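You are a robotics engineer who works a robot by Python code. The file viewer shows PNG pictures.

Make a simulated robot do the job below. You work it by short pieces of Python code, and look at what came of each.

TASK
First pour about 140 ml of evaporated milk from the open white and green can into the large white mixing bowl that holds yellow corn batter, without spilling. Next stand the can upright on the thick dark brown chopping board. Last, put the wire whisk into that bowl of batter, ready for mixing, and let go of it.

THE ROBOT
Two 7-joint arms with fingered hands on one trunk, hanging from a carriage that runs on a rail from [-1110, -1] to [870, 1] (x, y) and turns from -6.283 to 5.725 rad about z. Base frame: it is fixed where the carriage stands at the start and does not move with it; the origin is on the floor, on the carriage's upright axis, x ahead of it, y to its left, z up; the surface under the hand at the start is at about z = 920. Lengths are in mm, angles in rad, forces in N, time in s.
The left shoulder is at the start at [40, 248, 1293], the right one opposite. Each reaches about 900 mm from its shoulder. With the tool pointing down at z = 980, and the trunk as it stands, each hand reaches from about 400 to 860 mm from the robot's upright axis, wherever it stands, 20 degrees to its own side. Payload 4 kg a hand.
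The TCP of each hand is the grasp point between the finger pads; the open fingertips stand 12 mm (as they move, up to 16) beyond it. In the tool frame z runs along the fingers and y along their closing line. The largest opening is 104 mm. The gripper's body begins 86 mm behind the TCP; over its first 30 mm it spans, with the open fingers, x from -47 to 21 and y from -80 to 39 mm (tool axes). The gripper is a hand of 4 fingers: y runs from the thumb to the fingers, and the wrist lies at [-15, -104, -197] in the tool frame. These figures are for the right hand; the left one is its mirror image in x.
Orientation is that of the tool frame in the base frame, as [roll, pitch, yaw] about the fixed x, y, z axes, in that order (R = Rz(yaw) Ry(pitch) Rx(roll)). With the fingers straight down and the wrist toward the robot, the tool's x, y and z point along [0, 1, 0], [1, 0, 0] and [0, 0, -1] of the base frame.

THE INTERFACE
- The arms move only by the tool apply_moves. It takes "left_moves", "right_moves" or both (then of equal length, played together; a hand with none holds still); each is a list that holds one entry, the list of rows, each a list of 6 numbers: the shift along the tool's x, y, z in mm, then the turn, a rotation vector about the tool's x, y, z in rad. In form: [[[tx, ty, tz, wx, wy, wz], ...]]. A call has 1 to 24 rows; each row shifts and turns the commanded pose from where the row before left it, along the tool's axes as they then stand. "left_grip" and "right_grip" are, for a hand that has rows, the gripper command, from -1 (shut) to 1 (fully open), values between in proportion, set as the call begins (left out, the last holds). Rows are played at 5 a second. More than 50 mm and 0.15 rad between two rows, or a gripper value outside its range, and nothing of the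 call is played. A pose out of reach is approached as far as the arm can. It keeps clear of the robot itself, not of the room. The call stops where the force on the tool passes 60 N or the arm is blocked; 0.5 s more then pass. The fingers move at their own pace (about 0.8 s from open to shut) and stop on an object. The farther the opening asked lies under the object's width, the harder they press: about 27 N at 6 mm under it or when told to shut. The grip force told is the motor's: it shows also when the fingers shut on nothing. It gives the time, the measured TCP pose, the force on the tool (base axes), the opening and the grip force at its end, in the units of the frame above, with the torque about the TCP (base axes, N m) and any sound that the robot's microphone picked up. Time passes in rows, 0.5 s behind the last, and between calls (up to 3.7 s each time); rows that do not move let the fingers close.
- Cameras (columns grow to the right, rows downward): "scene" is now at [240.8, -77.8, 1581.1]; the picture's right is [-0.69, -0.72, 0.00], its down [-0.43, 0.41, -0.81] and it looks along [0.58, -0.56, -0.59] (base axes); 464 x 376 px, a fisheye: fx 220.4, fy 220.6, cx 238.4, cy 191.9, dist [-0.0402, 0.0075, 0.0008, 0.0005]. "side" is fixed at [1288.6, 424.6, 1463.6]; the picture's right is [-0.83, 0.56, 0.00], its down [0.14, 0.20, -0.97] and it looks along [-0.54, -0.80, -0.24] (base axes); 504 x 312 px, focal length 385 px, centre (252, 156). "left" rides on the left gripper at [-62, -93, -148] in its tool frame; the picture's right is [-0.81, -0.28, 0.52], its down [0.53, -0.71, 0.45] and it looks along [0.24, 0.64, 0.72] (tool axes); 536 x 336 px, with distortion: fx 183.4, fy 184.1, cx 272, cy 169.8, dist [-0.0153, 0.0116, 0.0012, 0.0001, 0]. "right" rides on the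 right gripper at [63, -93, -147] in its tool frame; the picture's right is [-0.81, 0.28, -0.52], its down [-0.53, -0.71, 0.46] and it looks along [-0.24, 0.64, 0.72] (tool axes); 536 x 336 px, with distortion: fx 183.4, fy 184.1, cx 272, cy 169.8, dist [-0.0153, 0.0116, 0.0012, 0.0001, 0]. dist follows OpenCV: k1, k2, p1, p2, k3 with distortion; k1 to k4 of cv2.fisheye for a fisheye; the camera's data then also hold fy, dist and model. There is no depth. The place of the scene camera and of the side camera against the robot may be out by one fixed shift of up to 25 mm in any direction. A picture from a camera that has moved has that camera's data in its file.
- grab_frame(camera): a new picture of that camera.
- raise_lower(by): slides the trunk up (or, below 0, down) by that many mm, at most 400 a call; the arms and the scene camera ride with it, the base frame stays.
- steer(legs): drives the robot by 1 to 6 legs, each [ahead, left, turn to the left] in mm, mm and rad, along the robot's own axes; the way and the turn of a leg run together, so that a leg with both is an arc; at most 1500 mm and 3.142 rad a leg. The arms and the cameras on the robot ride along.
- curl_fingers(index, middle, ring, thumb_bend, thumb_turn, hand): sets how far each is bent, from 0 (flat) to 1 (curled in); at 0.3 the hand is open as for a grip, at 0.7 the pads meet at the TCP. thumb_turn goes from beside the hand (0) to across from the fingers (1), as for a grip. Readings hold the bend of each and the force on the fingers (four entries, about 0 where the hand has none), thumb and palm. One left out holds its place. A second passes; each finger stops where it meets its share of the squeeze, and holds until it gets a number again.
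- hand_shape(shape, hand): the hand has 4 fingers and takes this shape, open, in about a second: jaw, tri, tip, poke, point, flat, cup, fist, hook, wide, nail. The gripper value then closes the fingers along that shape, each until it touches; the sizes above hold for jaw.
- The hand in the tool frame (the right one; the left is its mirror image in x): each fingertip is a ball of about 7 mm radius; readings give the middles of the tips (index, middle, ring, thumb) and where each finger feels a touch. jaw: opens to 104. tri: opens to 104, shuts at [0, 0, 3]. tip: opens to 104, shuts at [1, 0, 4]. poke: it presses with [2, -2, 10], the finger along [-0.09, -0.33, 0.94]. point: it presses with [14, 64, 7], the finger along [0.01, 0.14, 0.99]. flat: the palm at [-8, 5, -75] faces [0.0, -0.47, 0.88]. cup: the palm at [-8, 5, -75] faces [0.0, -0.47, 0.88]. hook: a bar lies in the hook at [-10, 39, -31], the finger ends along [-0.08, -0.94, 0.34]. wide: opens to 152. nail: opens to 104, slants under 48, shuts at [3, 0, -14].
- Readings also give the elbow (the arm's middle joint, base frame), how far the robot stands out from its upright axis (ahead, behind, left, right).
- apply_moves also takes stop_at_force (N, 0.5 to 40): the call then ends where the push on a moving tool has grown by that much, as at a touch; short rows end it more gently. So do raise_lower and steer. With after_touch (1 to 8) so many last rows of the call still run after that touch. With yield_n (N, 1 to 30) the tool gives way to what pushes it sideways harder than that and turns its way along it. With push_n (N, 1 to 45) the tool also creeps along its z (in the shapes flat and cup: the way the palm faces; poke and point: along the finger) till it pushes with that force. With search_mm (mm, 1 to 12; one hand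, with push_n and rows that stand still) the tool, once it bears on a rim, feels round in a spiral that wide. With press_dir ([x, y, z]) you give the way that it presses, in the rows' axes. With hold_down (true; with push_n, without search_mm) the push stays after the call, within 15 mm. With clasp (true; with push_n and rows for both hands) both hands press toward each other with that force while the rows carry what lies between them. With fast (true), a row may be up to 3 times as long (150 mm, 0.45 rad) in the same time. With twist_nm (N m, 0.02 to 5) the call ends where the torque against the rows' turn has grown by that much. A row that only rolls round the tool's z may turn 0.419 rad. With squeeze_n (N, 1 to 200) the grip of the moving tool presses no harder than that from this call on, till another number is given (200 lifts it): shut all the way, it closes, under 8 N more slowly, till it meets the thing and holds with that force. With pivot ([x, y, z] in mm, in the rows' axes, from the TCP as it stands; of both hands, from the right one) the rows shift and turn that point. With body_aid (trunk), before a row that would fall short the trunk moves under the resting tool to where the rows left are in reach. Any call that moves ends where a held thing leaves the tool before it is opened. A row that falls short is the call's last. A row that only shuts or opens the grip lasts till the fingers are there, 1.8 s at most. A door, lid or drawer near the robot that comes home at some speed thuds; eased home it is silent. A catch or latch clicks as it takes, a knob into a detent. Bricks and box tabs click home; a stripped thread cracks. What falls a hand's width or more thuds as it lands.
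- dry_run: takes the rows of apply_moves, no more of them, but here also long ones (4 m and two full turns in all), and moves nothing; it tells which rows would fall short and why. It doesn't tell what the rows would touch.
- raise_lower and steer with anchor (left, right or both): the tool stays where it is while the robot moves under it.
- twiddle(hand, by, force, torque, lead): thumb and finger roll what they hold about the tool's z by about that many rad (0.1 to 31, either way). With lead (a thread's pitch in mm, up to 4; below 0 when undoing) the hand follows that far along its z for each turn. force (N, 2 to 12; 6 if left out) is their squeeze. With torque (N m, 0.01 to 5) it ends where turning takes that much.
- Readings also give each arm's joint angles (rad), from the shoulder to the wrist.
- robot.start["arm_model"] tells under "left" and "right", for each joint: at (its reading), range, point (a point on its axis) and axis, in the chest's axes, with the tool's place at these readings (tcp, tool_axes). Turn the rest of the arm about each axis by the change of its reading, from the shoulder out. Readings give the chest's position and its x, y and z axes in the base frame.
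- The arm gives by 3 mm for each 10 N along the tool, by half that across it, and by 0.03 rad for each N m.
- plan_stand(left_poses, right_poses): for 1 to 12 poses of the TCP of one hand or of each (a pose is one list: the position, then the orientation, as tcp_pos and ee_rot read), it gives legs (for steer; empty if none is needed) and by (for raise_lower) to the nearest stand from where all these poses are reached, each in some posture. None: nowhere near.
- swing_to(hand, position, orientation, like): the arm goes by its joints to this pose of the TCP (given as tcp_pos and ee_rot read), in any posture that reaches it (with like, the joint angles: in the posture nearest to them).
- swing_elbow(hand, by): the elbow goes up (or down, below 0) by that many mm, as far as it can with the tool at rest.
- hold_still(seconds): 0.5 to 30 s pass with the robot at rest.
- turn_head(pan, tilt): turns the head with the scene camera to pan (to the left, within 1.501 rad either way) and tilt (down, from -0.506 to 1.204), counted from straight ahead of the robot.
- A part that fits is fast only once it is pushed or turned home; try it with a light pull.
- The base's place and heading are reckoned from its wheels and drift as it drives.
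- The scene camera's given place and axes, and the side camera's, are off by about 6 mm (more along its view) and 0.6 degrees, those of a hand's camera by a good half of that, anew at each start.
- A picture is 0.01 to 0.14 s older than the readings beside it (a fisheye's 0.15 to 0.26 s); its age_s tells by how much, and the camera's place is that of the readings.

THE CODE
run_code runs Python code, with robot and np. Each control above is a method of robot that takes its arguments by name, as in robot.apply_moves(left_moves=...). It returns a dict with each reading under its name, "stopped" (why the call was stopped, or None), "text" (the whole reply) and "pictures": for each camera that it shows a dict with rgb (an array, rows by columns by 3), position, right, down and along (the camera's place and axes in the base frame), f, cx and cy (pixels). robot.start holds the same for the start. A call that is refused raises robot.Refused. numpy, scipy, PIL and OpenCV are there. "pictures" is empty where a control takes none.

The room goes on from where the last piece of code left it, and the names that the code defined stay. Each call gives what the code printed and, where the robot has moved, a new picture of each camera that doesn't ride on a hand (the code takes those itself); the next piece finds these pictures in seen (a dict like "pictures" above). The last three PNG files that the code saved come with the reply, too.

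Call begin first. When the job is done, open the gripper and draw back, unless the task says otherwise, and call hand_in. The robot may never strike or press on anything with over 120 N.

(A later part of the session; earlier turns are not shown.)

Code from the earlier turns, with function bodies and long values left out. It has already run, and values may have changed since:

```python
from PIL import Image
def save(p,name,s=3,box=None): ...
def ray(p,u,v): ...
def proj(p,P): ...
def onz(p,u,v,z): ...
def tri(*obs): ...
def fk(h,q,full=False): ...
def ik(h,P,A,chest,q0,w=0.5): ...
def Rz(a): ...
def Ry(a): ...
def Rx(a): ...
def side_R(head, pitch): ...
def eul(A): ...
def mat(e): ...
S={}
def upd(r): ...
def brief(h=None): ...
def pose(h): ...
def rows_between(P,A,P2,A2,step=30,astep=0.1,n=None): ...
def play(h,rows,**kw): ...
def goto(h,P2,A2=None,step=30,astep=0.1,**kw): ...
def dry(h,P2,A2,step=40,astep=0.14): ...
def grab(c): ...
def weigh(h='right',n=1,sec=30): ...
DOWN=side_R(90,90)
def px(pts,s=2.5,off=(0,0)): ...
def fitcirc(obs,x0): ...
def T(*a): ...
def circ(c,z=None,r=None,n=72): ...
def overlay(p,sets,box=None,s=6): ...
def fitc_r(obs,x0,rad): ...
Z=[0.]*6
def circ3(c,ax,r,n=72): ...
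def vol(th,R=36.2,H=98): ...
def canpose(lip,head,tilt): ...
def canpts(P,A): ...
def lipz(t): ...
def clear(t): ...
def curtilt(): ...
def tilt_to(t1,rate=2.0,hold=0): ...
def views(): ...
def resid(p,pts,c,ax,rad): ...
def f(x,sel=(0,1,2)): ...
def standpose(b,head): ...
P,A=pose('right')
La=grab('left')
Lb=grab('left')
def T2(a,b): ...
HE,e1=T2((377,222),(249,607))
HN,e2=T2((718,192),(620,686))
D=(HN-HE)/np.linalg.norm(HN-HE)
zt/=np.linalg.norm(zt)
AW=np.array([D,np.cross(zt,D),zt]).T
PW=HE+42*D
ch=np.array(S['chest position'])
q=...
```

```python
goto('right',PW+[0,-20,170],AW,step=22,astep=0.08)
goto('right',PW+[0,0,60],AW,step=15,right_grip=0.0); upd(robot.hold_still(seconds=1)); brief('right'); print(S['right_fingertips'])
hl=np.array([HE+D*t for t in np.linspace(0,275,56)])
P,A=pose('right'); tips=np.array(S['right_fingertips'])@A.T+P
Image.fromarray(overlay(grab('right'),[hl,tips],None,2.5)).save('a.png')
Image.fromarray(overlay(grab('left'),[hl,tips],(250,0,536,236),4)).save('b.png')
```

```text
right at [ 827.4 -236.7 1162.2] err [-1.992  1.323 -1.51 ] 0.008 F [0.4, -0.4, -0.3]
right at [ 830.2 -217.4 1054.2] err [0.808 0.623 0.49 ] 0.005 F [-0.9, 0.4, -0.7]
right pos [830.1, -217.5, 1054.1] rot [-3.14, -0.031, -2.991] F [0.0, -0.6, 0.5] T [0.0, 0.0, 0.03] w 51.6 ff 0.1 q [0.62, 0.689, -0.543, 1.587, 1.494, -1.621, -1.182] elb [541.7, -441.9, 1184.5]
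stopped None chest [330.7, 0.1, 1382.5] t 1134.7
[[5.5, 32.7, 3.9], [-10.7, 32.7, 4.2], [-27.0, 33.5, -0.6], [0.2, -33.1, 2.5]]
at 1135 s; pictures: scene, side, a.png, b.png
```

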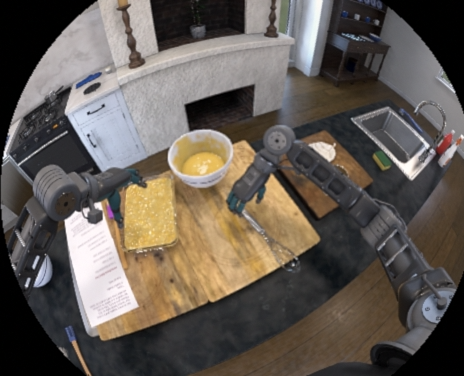

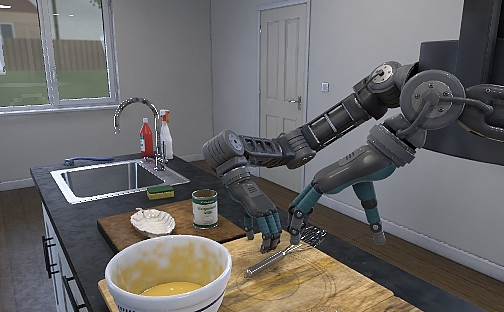

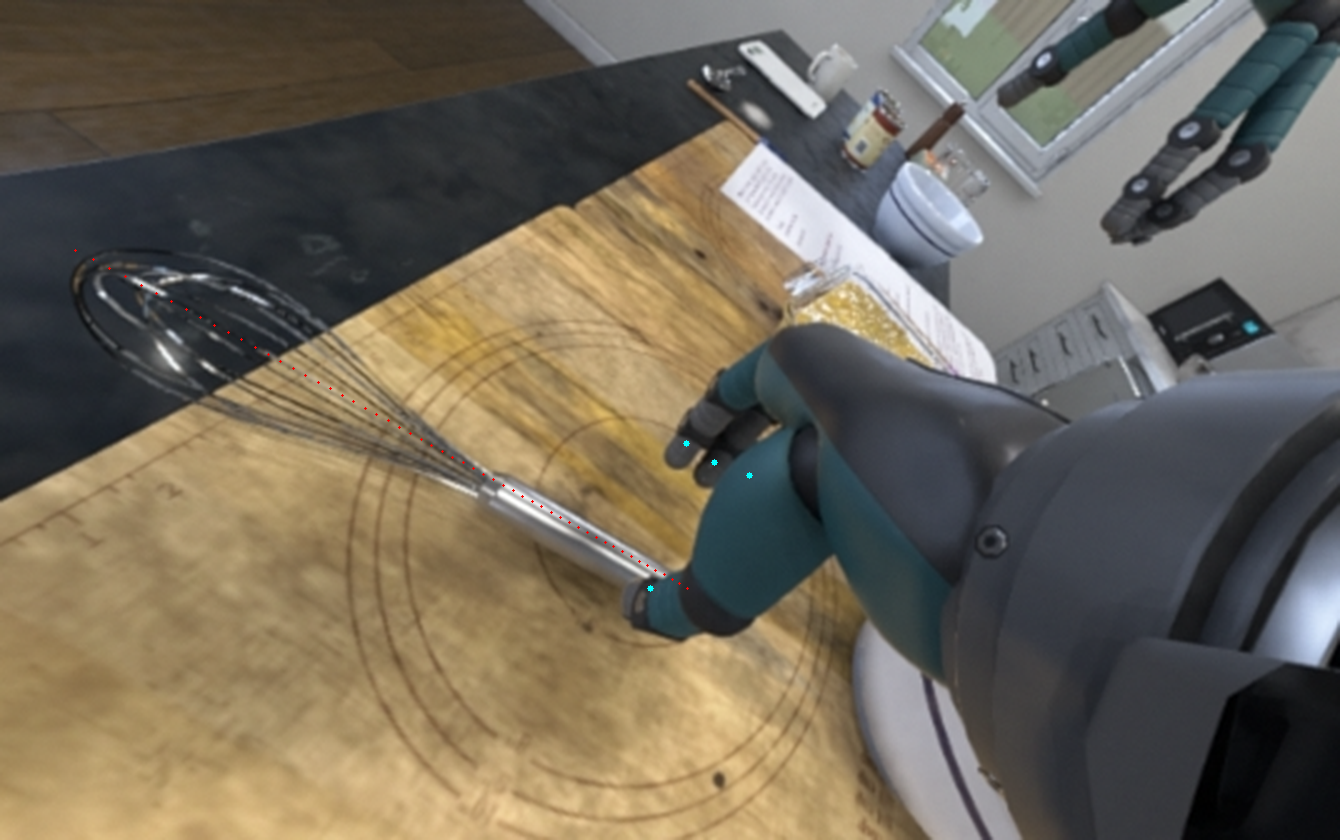

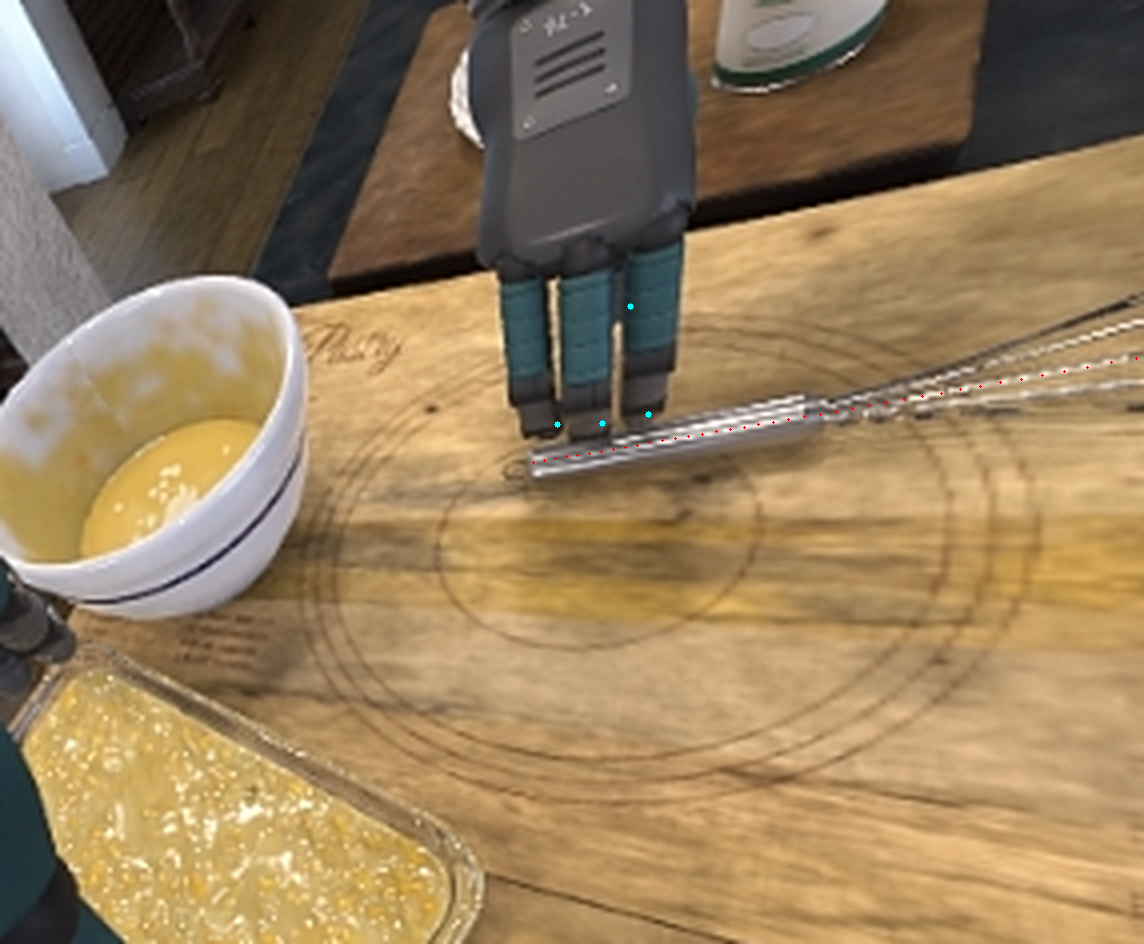

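```python
PW2=PW+[0,-2,0]
goto('right',PW2+[0,0,18],AW,step=7); print(S['right_finger forces'])
save(grab('right'),'a.png',3,(100,100,400,320))
P,A=pose('right')
goto('right',PW2+[0,0,-12],AW,step=1.5,stop_at_force=2.5); print(S['right_finger forces'],S.get('right_touch'),S['right_fingertips'])
P,A=pose('right'); tips=np.array(S['right_fingertips'])@A.T+P
Image.fromarray(overlay(grab('right'),[hl,tips],(100,100,400,320),4)).save('b.png')
Image.fromarray(overlay(grab('left'),[hl,tips],(340,50,500,170),6)).save('c.png')
```

```text
right at [ 829.9 -219.8 1010. ] err [ 0.508  0.223 -1.71 ] 0.005 F [-0.9, 0.0, -0.3]
[0.1, 0.0, 0.0, 0.0, 0.0, 0.0]
STOPPED stopped in row 18 (right hand): the force on the tool changed by as much as was asked; the commanded pose now lies on the row's line, as far along as the tool got
right at [ 828.2 -221.4  987.3] err [-1.192 -1.377  5.59 ] 0.004 F [0.2, -0.2, 2.2]
[0.0, 1.6, 0.1, 0.1, 0.0, 0.0] [None, [-15.5, 31.8, 12.1], None, None] [[5.5, 32.7, 3.9], [-10.7, 32.7, 4.2], [-27.0, 33.5, -0.6], [0.2, -33.5, 3.4]]
at 1140 s; pictures: scene, side, a.png, b.png, c.png
```

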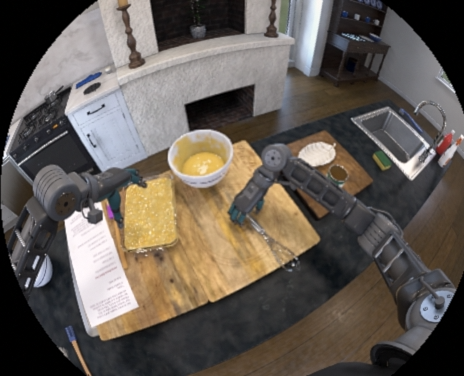

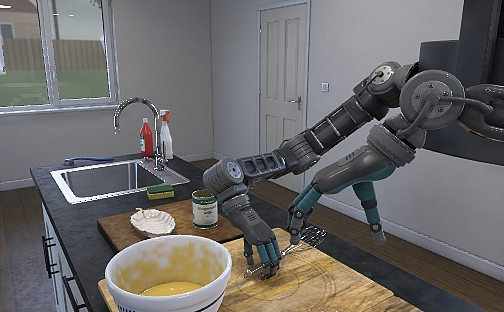

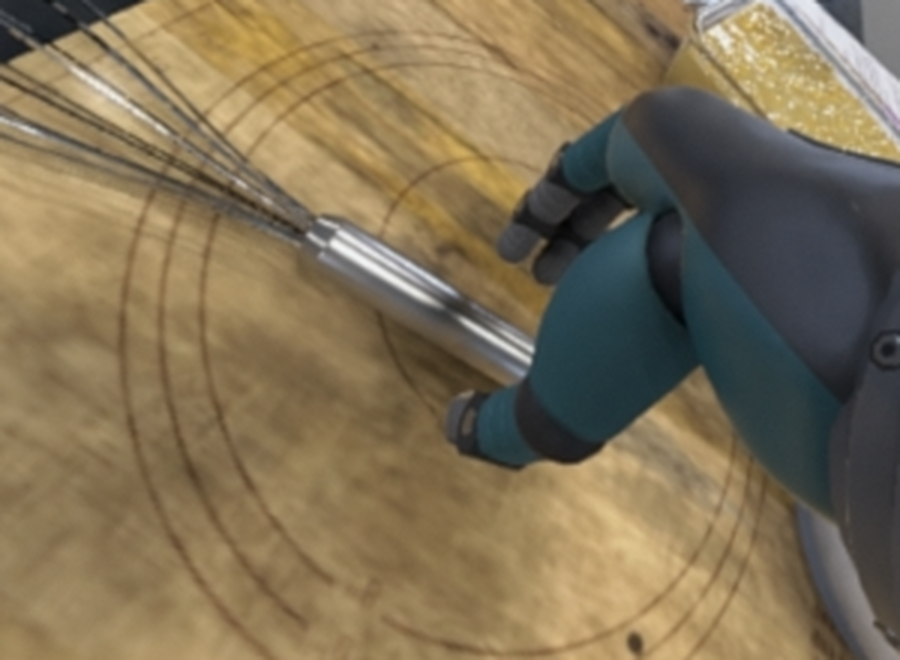

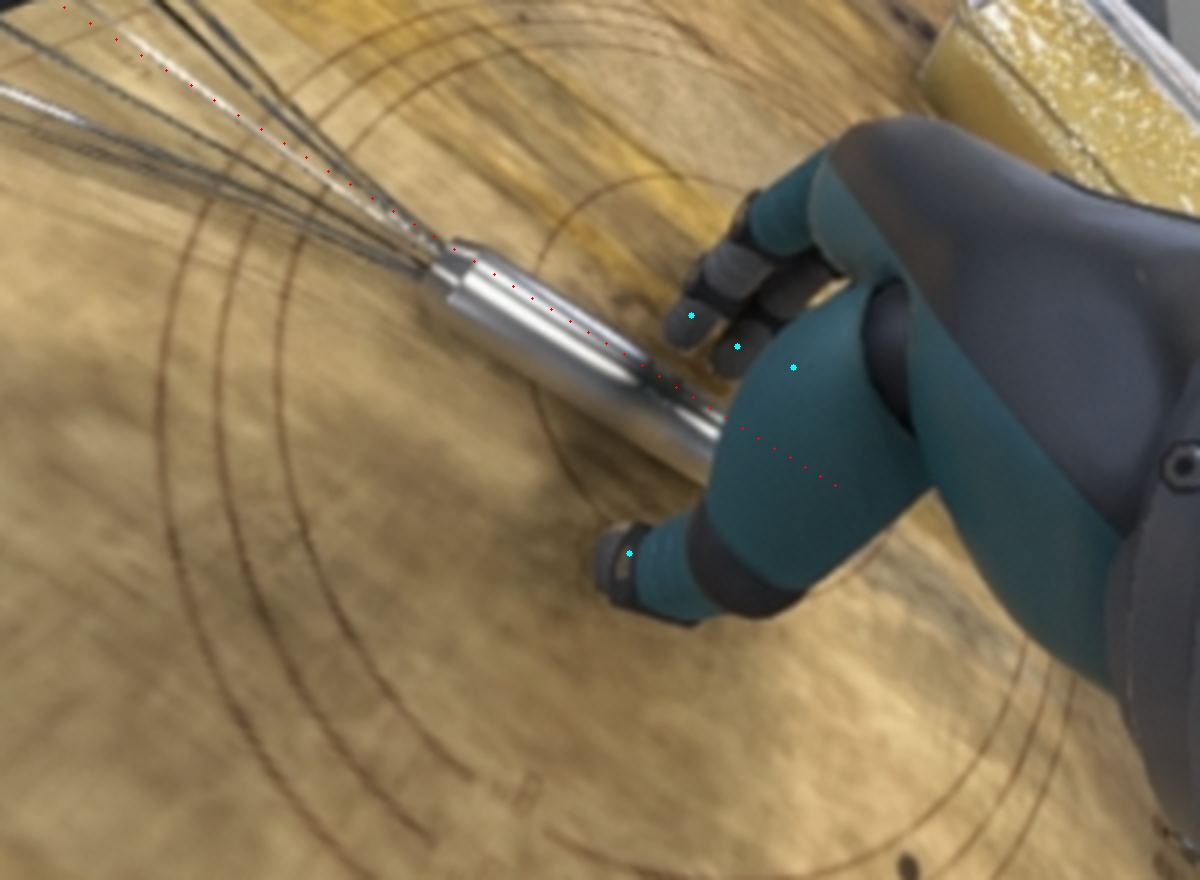

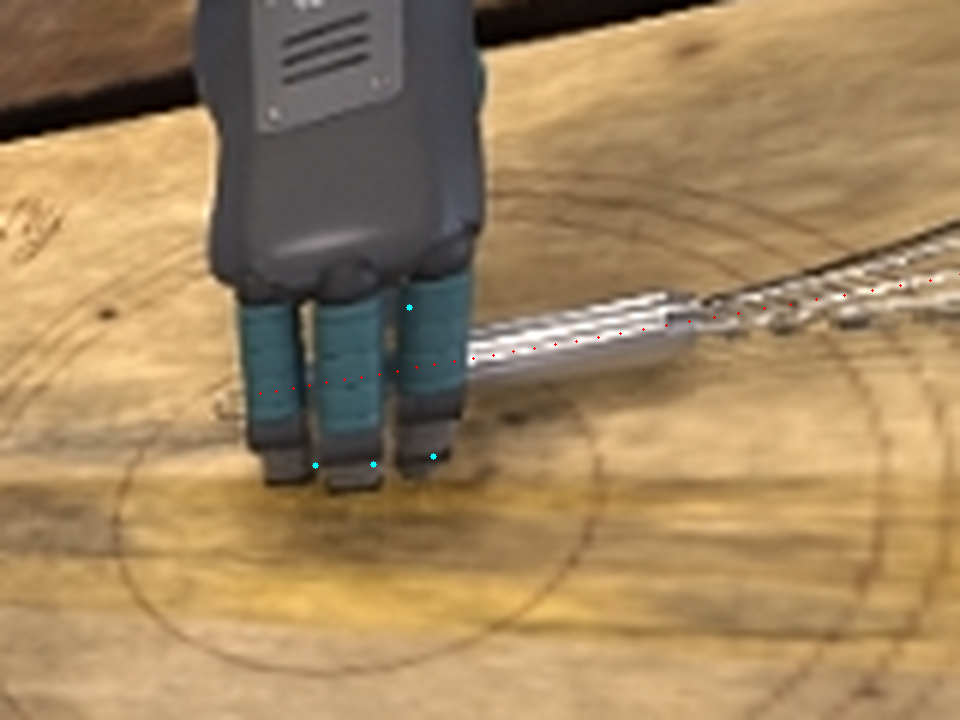

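```python
P,A=pose('right')
play('right',rows_between(P,A,P+[0,0.5,2],A,n=1)+[Z]*2); print(S['right_tcp_pos'],S['right_finger forces'])
r=upd(robot.apply_moves(right_moves=[[Z]*9],right_grip=-1,squeeze_n=5)); print(S['right_width'],S['right_finger forces'],S['right_mean force'],S['right_fingertips'],S.get('right_touch'))
r=upd(robot.apply_moves(right_moves=[[Z]*6],right_grip=-1,squeeze_n=200)); print(S['right_width'],S['right_finger forces'],S['right_mean force'],S['right_fingertips'],S.get('right_touch'))
Pw,Aw=pose('right')
save(grab('right'),'a.png',3,(0,50,400,320))
goto('right',Pw+[0,0,30],Aw,step=4); upd(robot.hold_still(seconds=2)); print(S['right_width'],S['right_finger forces'],S['right_mean force'],S['right_fingertips'],S.get('right_touch'))
save(grab('right'),'b.png',3,(0,50,400,320))
save(grab('left'),'c.png',4,(300,20,536,200))
```

```text
[828.8, -220.0, 988.7] [0.0, 0.1, 0.0, 0.0, 0.0, 0.0]
11.6 [2.4, 2.2, 1.2, 0.0, 6.1, 0.1] [0.02, 0.0, 0.16] [[6.0, 12.6, 4.6], [-10.7, 10.9, 4.9], [-28.1, 9.5, 1.0], [0.7, -18.7, 4.1]] [[5.5, 8.0, 3.4], [-10.7, 6.4, 3.1], [-27.5, 4.3, 0.8], [-0.2, -12.5, 2.2]]
0.7 [1.4, 0.0, 0.1, 0.1, 1.5, 0.0] [-0.02, 0.09, 0.17] [[6.8, -0.4, -0.5], [-11.1, 0.3, 0.7], [-27.5, 3.0, -1.5], [-0.5, 11.0, -5.5]] [[11.9, 15.2, -38.6], None, None, [1.1, -5.8, -38.8]]
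right at [ 828.8 -221.  1018.1] err [ 0.1 -1.1 -0.4] 0.006 F [-0.6, -0.3, -0.3]
0.0 [0.8, 0.0, 0.0, 0.0, 0.8, 0.0] [0.05, 0.07, -0.4] [[5.2, 0.4, 2.3], [-10.5, 0.2, 2.5], [-27.1, 5.4, -1.4], [-1.0, 10.3, -5.1]] [[9.6, 13.5, -40.1], None, None, [0.8, -7.0, -40.1]]
at 1150 s; pictures: scene, side, a.png, b.png, c.png
```

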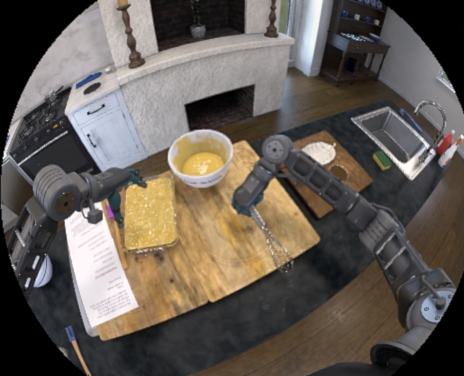

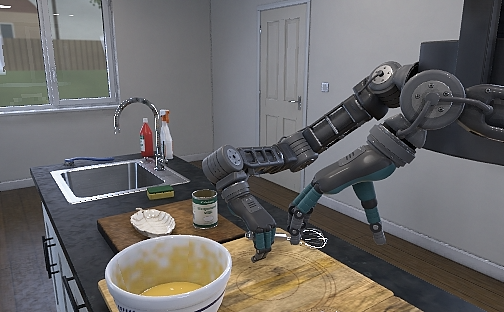

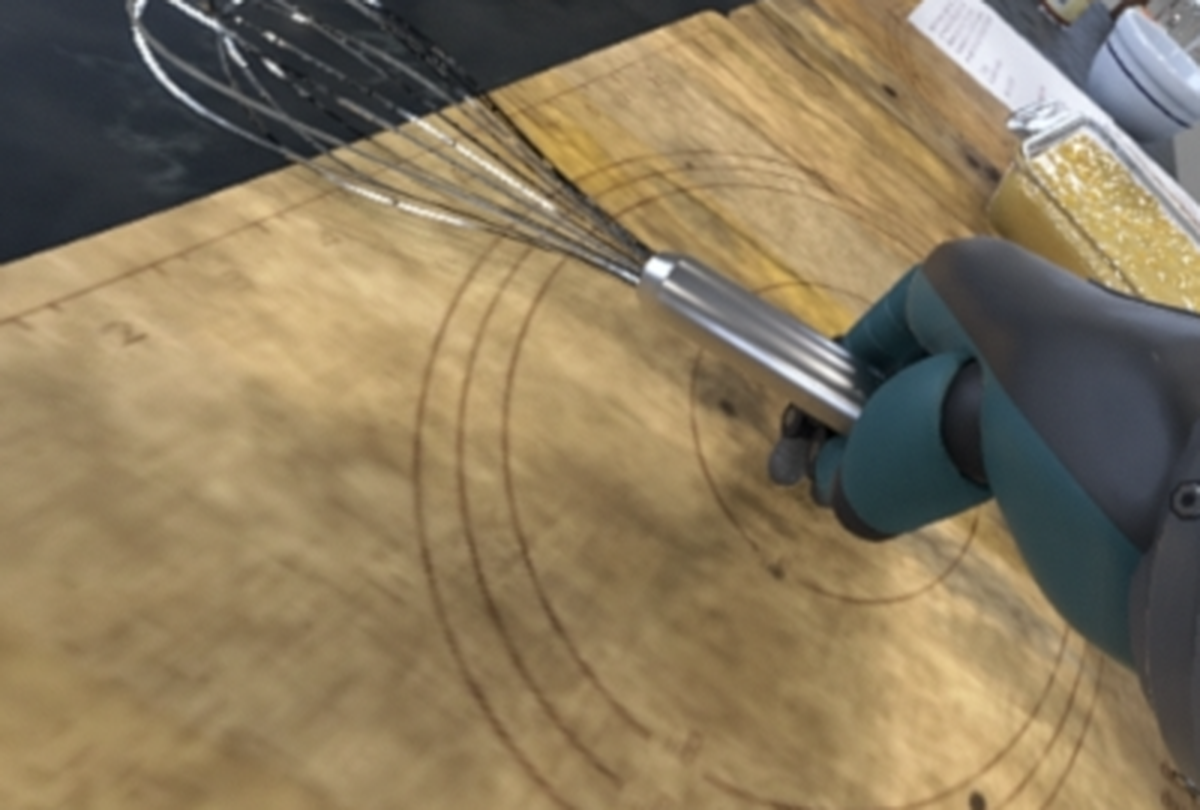

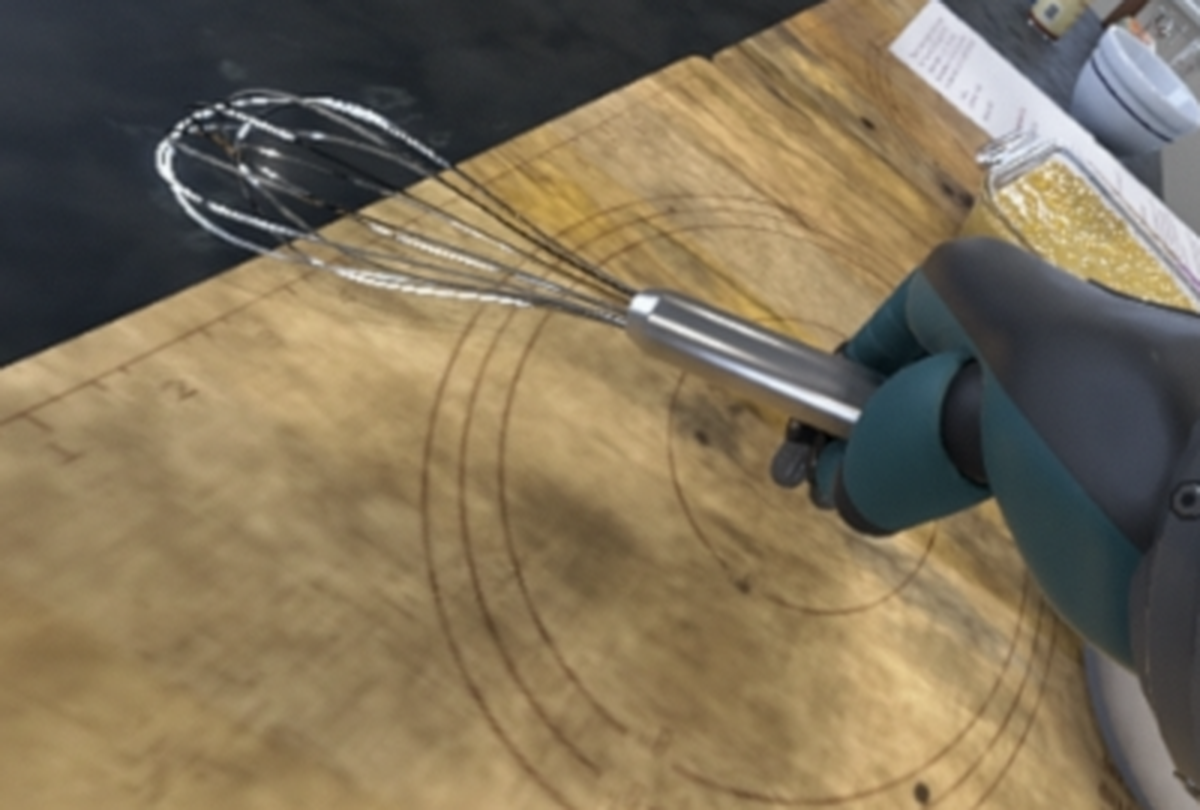

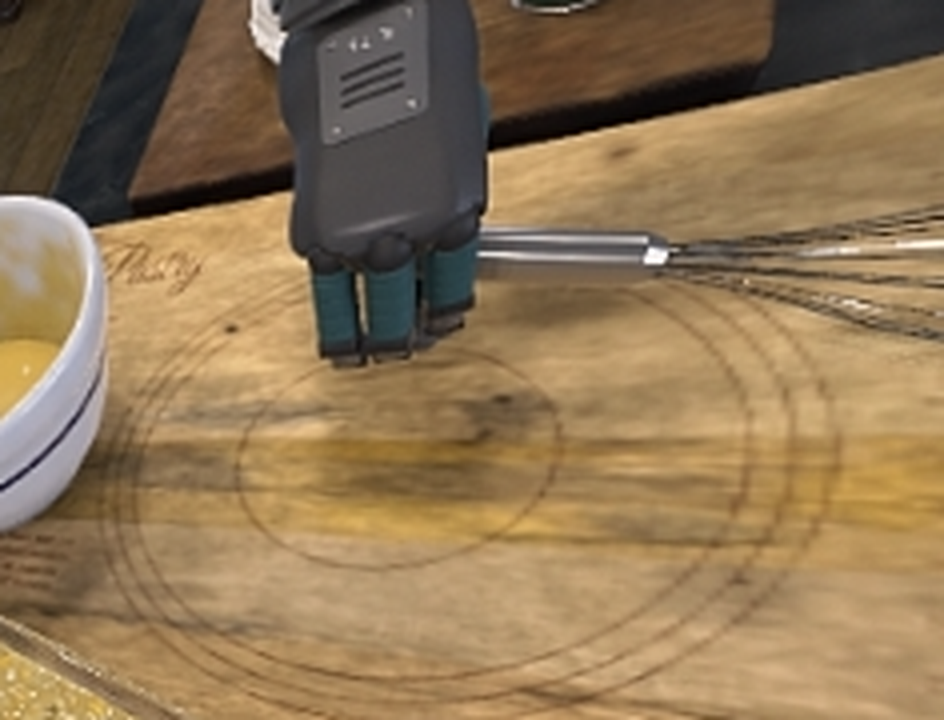

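```python
goto('right',Pw+[0,0,1],Aw,step=3)
ims=[]
for g in (-0.9,-0.82,-0.74,-0.66):
    r=upd(robot.apply_moves(right_moves=[[Z]*5],right_grip=g,squeeze_n=6)); print(g,S['right_width'],S['right_finger forces'],S['right_mean force'],S['right_fingertips'],S.get('right_touch'),[l for l in r['text'].split('\n') if 'sound' in l or 'hear' in l])
    ims.append(overlay(grab('right'),[],(0,50,400,320),1.8))
Image.fromarray(np.vstack([np.hstack(ims[:2]),np.hstack(ims[2:])])).save('a.png')
save(grab('left'),'c.png',4,(300,20,536,200))
```

```text
right at [ 828.2 -218.1  990.2] err [-0.5  1.8  0.7] 0.006 F [-0.9, -0.5, -1.2]
-0.9 3.2 [0.3, 0.0, 0.0, 0.0, 0.3, 0.1] [0.13, -0.03, -0.61] [[7.1, -0.3, 1.5], [-11.2, 0.3, 2.3], [-26.8, 7.9, -0.6], [-1.3, 8.7, -6.2]] [None, None, None, [0.1, -4.7, -36.3]] []
-0.82 8.3 [0.0, 0.0, 0.0, 0.1, 0.5, 0.1] [0.03, 0.02, -0.58] [[7.3, 0.2, 0.1], [-11.0, 3.4, 0.8], [-27.1, 11.8, 0.9], [-1.2, 7.5, -5.7]] [None, None, None, [0.6, -5.3, -32.0]] []
-0.74 16.0 [0.4, 0.5, 0.0, 0.0, 1.1, 0.0] [0.03, 0.07, -0.23] [[6.4, 15.7, 4.5], [-11.3, 13.1, 4.0], [-26.5, 15.0, -0.1], [0.4, -19.1, 3.8]] [[6.8, 8.6, 2.7], [-11.2, 8.5, 4.9], None, [-0.2, -12.1, 2.0]] []
-0.66 18.0 [0.1, 0.1, 0.0, 0.0, 0.2, 0.0] [-0.01, -0.04, -0.02] [[6.2, 16.6, 4.1], [-11.0, 15.0, 3.9], [-26.7, 15.7, -0.2], [-0.2, -19.8, 3.4]] [[6.8, 8.6, 2.7], [-11.2, 8.5, 4.9], None, [-0.2, -12.1, 2.0]] []
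at 1159 s; pictures: scene, side, a.png, c.png
```

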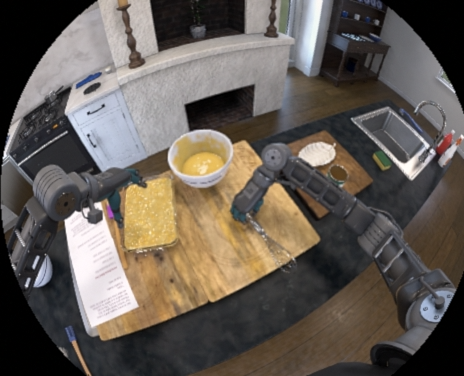

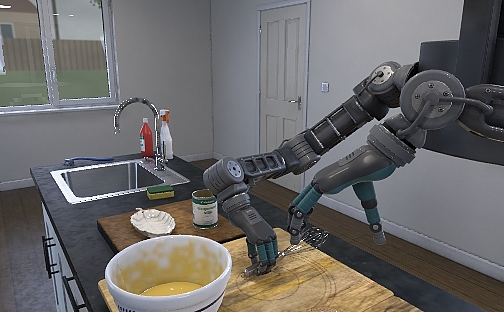

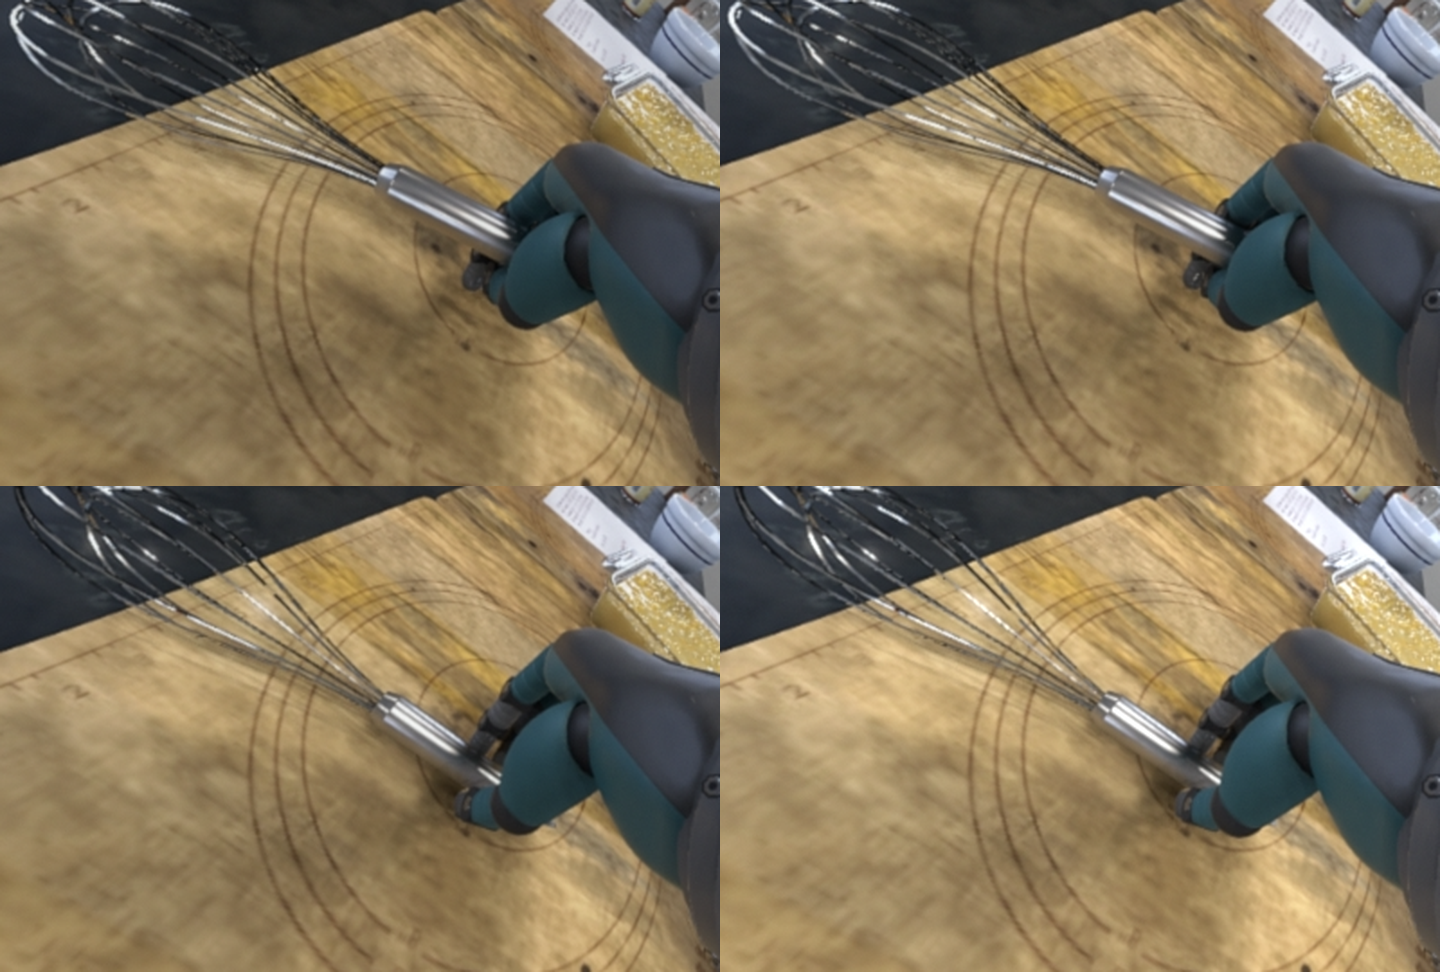

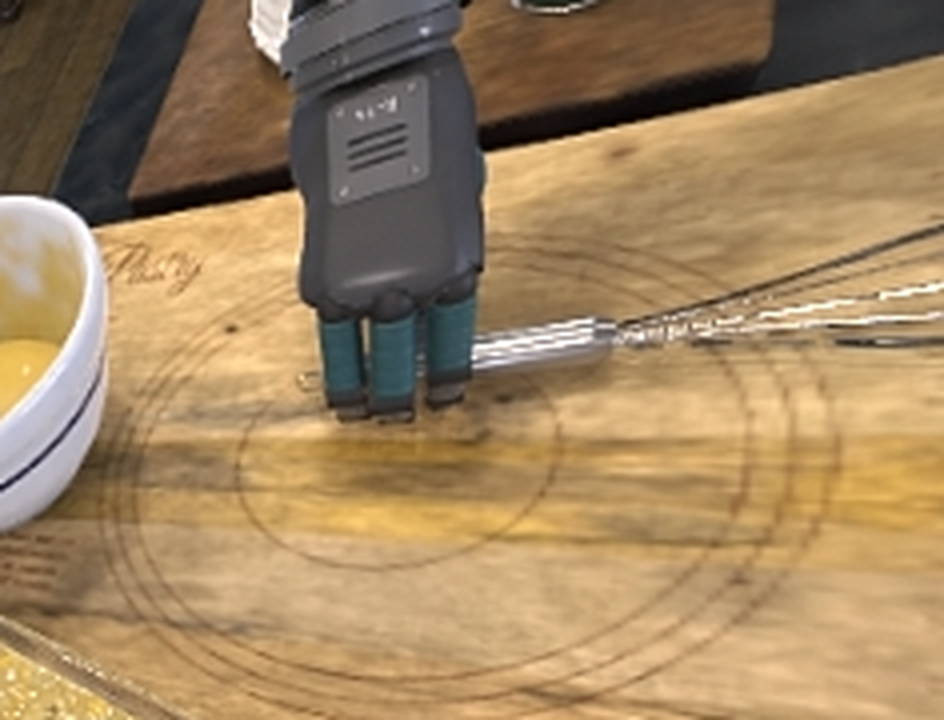

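```python
def gs(): print(S['right_width'],S['right_finger forces'],S.get('right_mean force'),S['right_fingertips'],S.get('right_touch'))
r=upd(robot.apply_moves(right_moves=[[Z]*4],right_grip=-0.4,squeeze_n=7)); gs()
r=upd(robot.apply_moves(right_moves=[[Z]*10],right_grip=-1,squeeze_n=7)); gs()
Pw,Aw=pose('right')
ims=[overlay(grab('right'),[],(0,50,400,320),1.8)]
goto('right',Pw+[0,0,20],Aw,step=3); upd(robot.hold_still(seconds=2)); gs()
ims.append(overlay(grab('right'),[],(0,50,400,320),1.8))
Image.fromarray(np.hstack(ims)).save('a.png')
save(grab('left'),'c.png',4,(300,20,536,200))
```

```text
28.8 [0.0, 0.0, 0.0, 0.0, 0.0, 0.1] [-0.16, 0.0, 0.07] [[5.5, 23.0, 3.7], [-10.9, 22.6, 3.8], [-27.4, 22.7, 0.4], [-0.1, -23.9, 3.7]] [[6.8, 8.6, 2.7], [-11.2, 8.5, 4.9], None, [-0.2, -12.1, 2.0]]
13.5 [5.0, 0.9, 1.9, 0.1, 8.0, 0.0] [0.07, -0.07, 0.24] [[5.9, 14.8, 3.6], [-11.2, 15.6, 4.1], [-27.9, 12.8, 0.5], [0.6, -16.7, 3.3]] [[6.9, 11.2, 3.7], [-10.9, 9.4, 4.3], [-27.1, 7.2, 1.7], [0.1, -11.1, 3.1]]
right at [ 828.5 -219.  1009.9] err [ 0.2 -0.9 -0.7] 0.002 F [-0.4, -0.4, -0.8]
13.8 [4.4, 0.9, 2.5, 0.0, 8.0, 0.0] [0.02, -0.2, -0.79] [[5.9, 14.8, 3.6], [-11.2, 15.6, 4.1], [-27.1, 12.0, -0.1], [0.6, -15.6, 3.1]] [[5.7, 10.2, 3.9], [-10.9, 8.7, 3.0], [-27.4, 7.9, 1.2], [-0.8, -10.9, 3.2]]
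at 1167 s; pictures: scene, side, a.png, c.png
```

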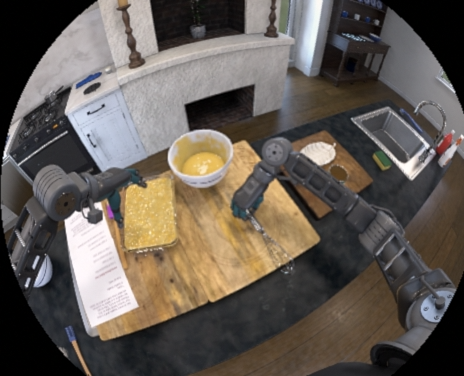

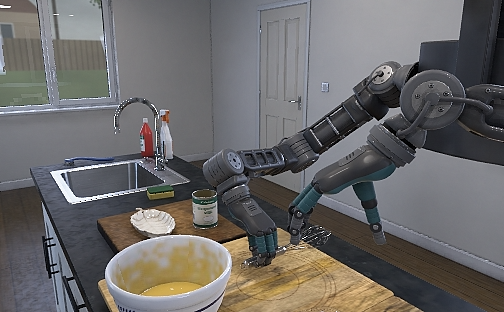

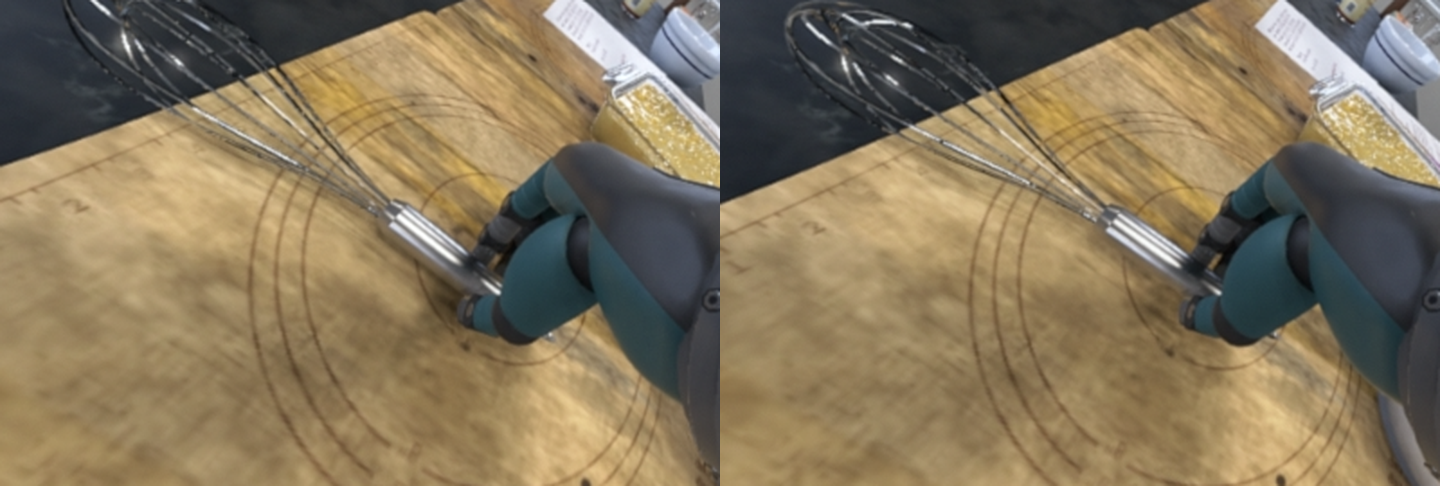

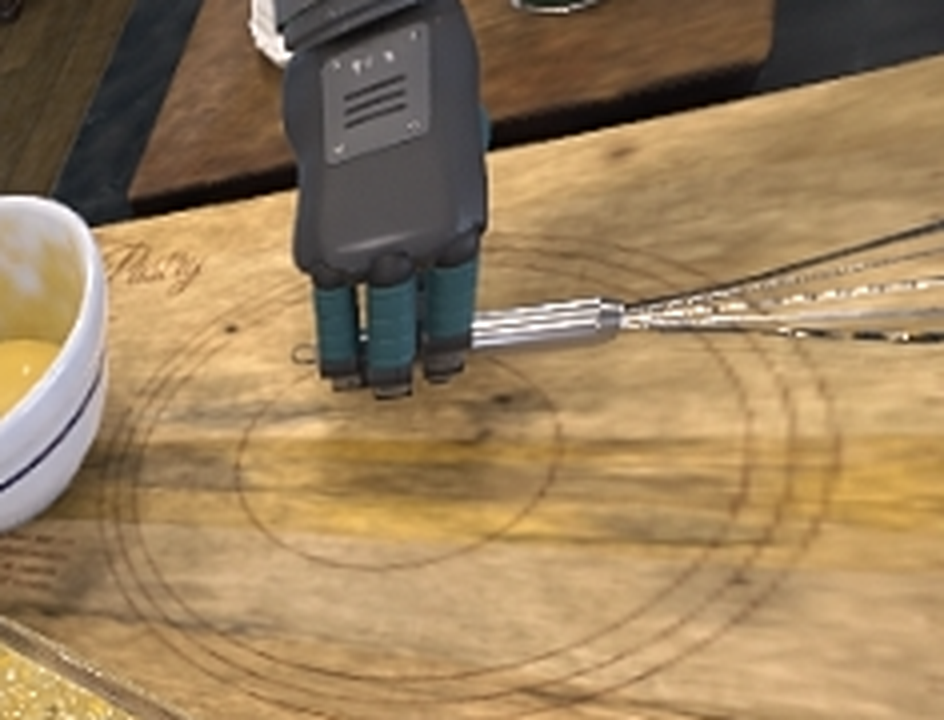

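```python
r=upd(robot.apply_moves(right_moves=[[Z]*5],right_grip=-1,squeeze_n=10)); gs()
ims=[overlay(grab('right'),[],(0,30,400,300),1.8)]
for dz in (32,45):
    goto('right',Pw+[0,0,dz],Aw,step=3); upd(robot.hold_still(seconds=3)); gs()
    ims.append(overlay(grab('right'),[],(0,30,400,300),1.8))
ims.append(overlay(grab('left'),[],(336,20,536,155),3.6))
Image.fromarray(np.vstack([np.hstack(ims[:2]),np.hstack(ims[2:])])).save('a.png')
save(grab('side'),'b.png',7,(220,190,360,300))
```

```text
14.6 [6.2, 1.4, 2.7, 0.0, 10.0, 0.0] [0.07, -0.17, -0.89] [[5.9, 14.8, 3.6], [-11.2, 15.6, 4.1], [-27.1, 12.0, -0.1], [0.6, -15.6, 3.1]] [[5.6, 10.9, 3.9], [-11.6, 8.7, 2.9], [-27.8, 6.8, 1.5], [-0.9, -10.9, 2.9]]
right at [ 828.  -218.6 1024.1] err [-0.3 -0.5  1.5] 0.002 F [0.3, 0.7, -0.5]
13.8 [6.0, 1.4, 2.5, 0.0, 9.8, 0.1] [0.12, 0.12, -0.71] [[5.0, 14.8, 4.0], [-11.2, 15.6, 4.1], [-27.2, 12.4, -1.5], [0.6, -15.6, 3.1]] [[6.5, 10.8, 4.3], [-11.3, 10.1, 3.1], [-27.8, 7.3, -0.1], [-1.4, -11.7, 2.8]]
right at [ 830.1 -217.8 1035.1] err [ 1.8  0.3 -0.5] 0.002 F [-0.4, -0.2, -0.8]
14.2 [6.3, 1.8, 1.9, 0.0, 9.8, 0.0] [0.09, 0.11, -0.69] [[5.9, 14.8, 3.8], [-11.2, 15.6, 4.1], [-28.3, 13.3, -0.9], [-1.4, -15.9, 3.0]] [[5.6, 11.0, 4.7], [-11.1, 10.1, 3.0], [-26.9, 7.7, -0.1], [-0.9, -9.4, 3.1]]
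at 1177 s; pictures: scene, side, a.png, b.png
```

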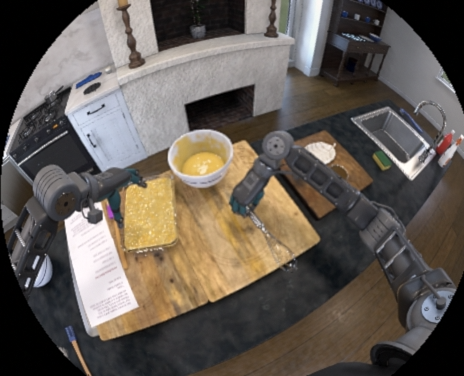

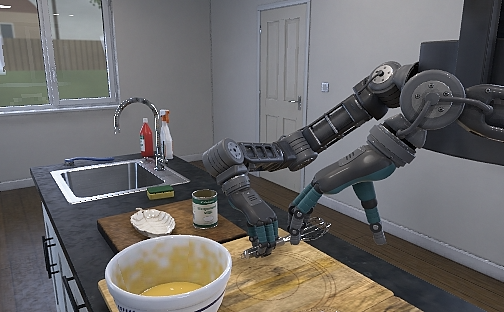

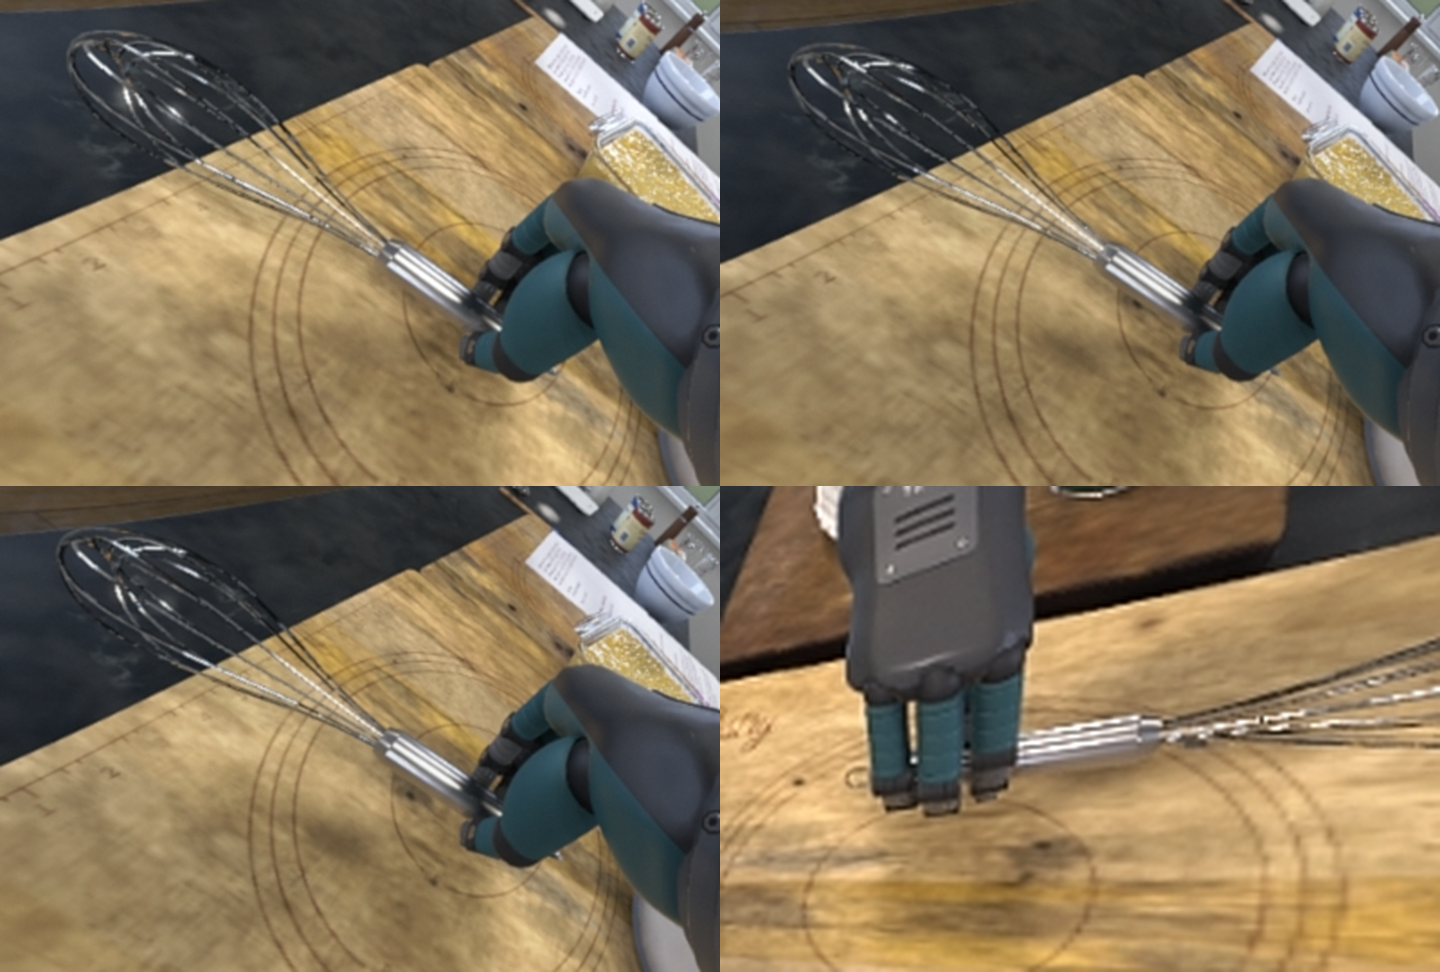

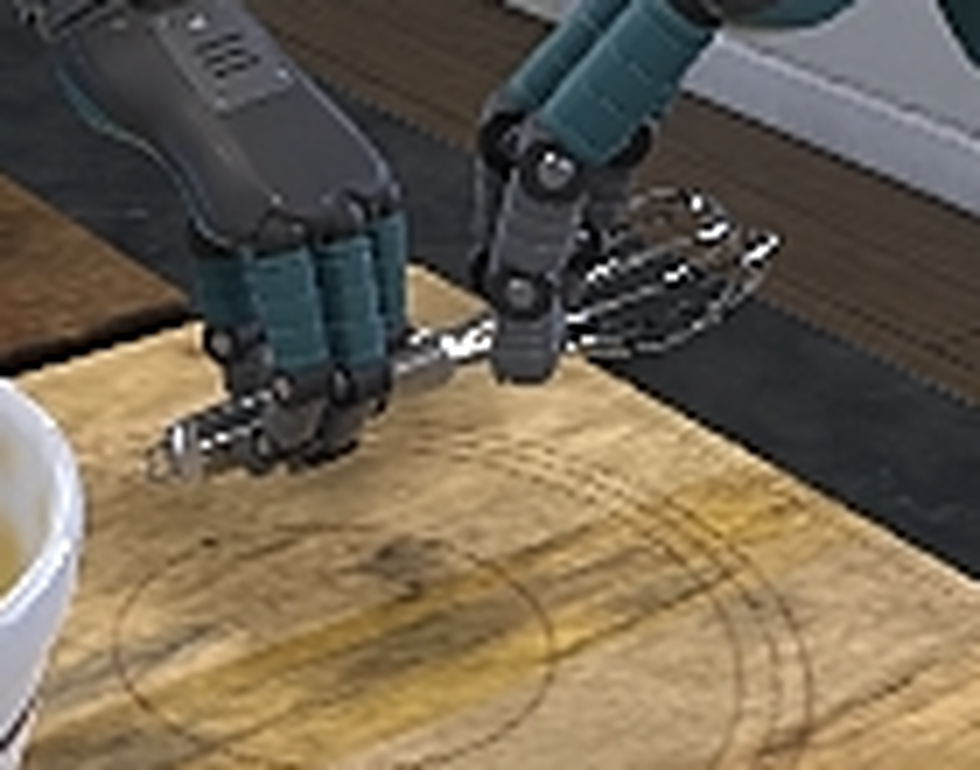

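```python
Ra=grab('right')
Ts=[];Fs=[]
for i in range(60):
    r=upd(robot.hold_still(seconds=0.5)); Ts.append(r['right_ft_torque']);Fs.append(r.get('right_mean force',r['right_ft_force']))
Ts=np.array(Ts);Fs=np.array(Fs);print(Ts.mean(0),Ts.std(0)/np.sqrt(60),Fs.mean(0)); gs()
Tm=Ts.mean(0);Fm=Fs.mean(0); print('com offset x,y',Tm[1]/-Fm[2]*1000,Tm[0]/Fm[2]*1000)
Rb=grab('right'); Lc=grab('left'); Sc=grab('side'); Cc=grab('scene'); Pc,Ac=pose('right')
Image.fromarray(np.hstack([overlay(Ra,[],(0,30,330,260),2.4),overlay(Rb,[],(0,30,330,260),2.4)])).save('a.png')
save(Rb,'b.png',4,(0,30,330,260))
save(Lc,'c.png',6,(336,20,536,155))
```

```text
[ 0.    -0.04   0.002] [0.003 0.002 0.003] [-0.003 -0.009 -0.703]
13.2 [7.2, 1.1, 1.3, 0.0, 9.6, 0.0] [0.25, -0.3, -0.74] [[6.3, 14.9, 3.9], [-11.0, 14.3, 4.3], [-26.6, 14.8, -1.7], [-0.1, -15.7, 3.1]] [[5.5, 10.1, 3.5], [-9.9, 9.2, 2.9], [-27.1, 7.9, -0.3], [-1.6, -11.0, 2.9]]
com offset x,y -56.93950177935943 -7.819631327060338e-16
at 1208 s; pictures: scene, side, a.png, b.png, c.png
```

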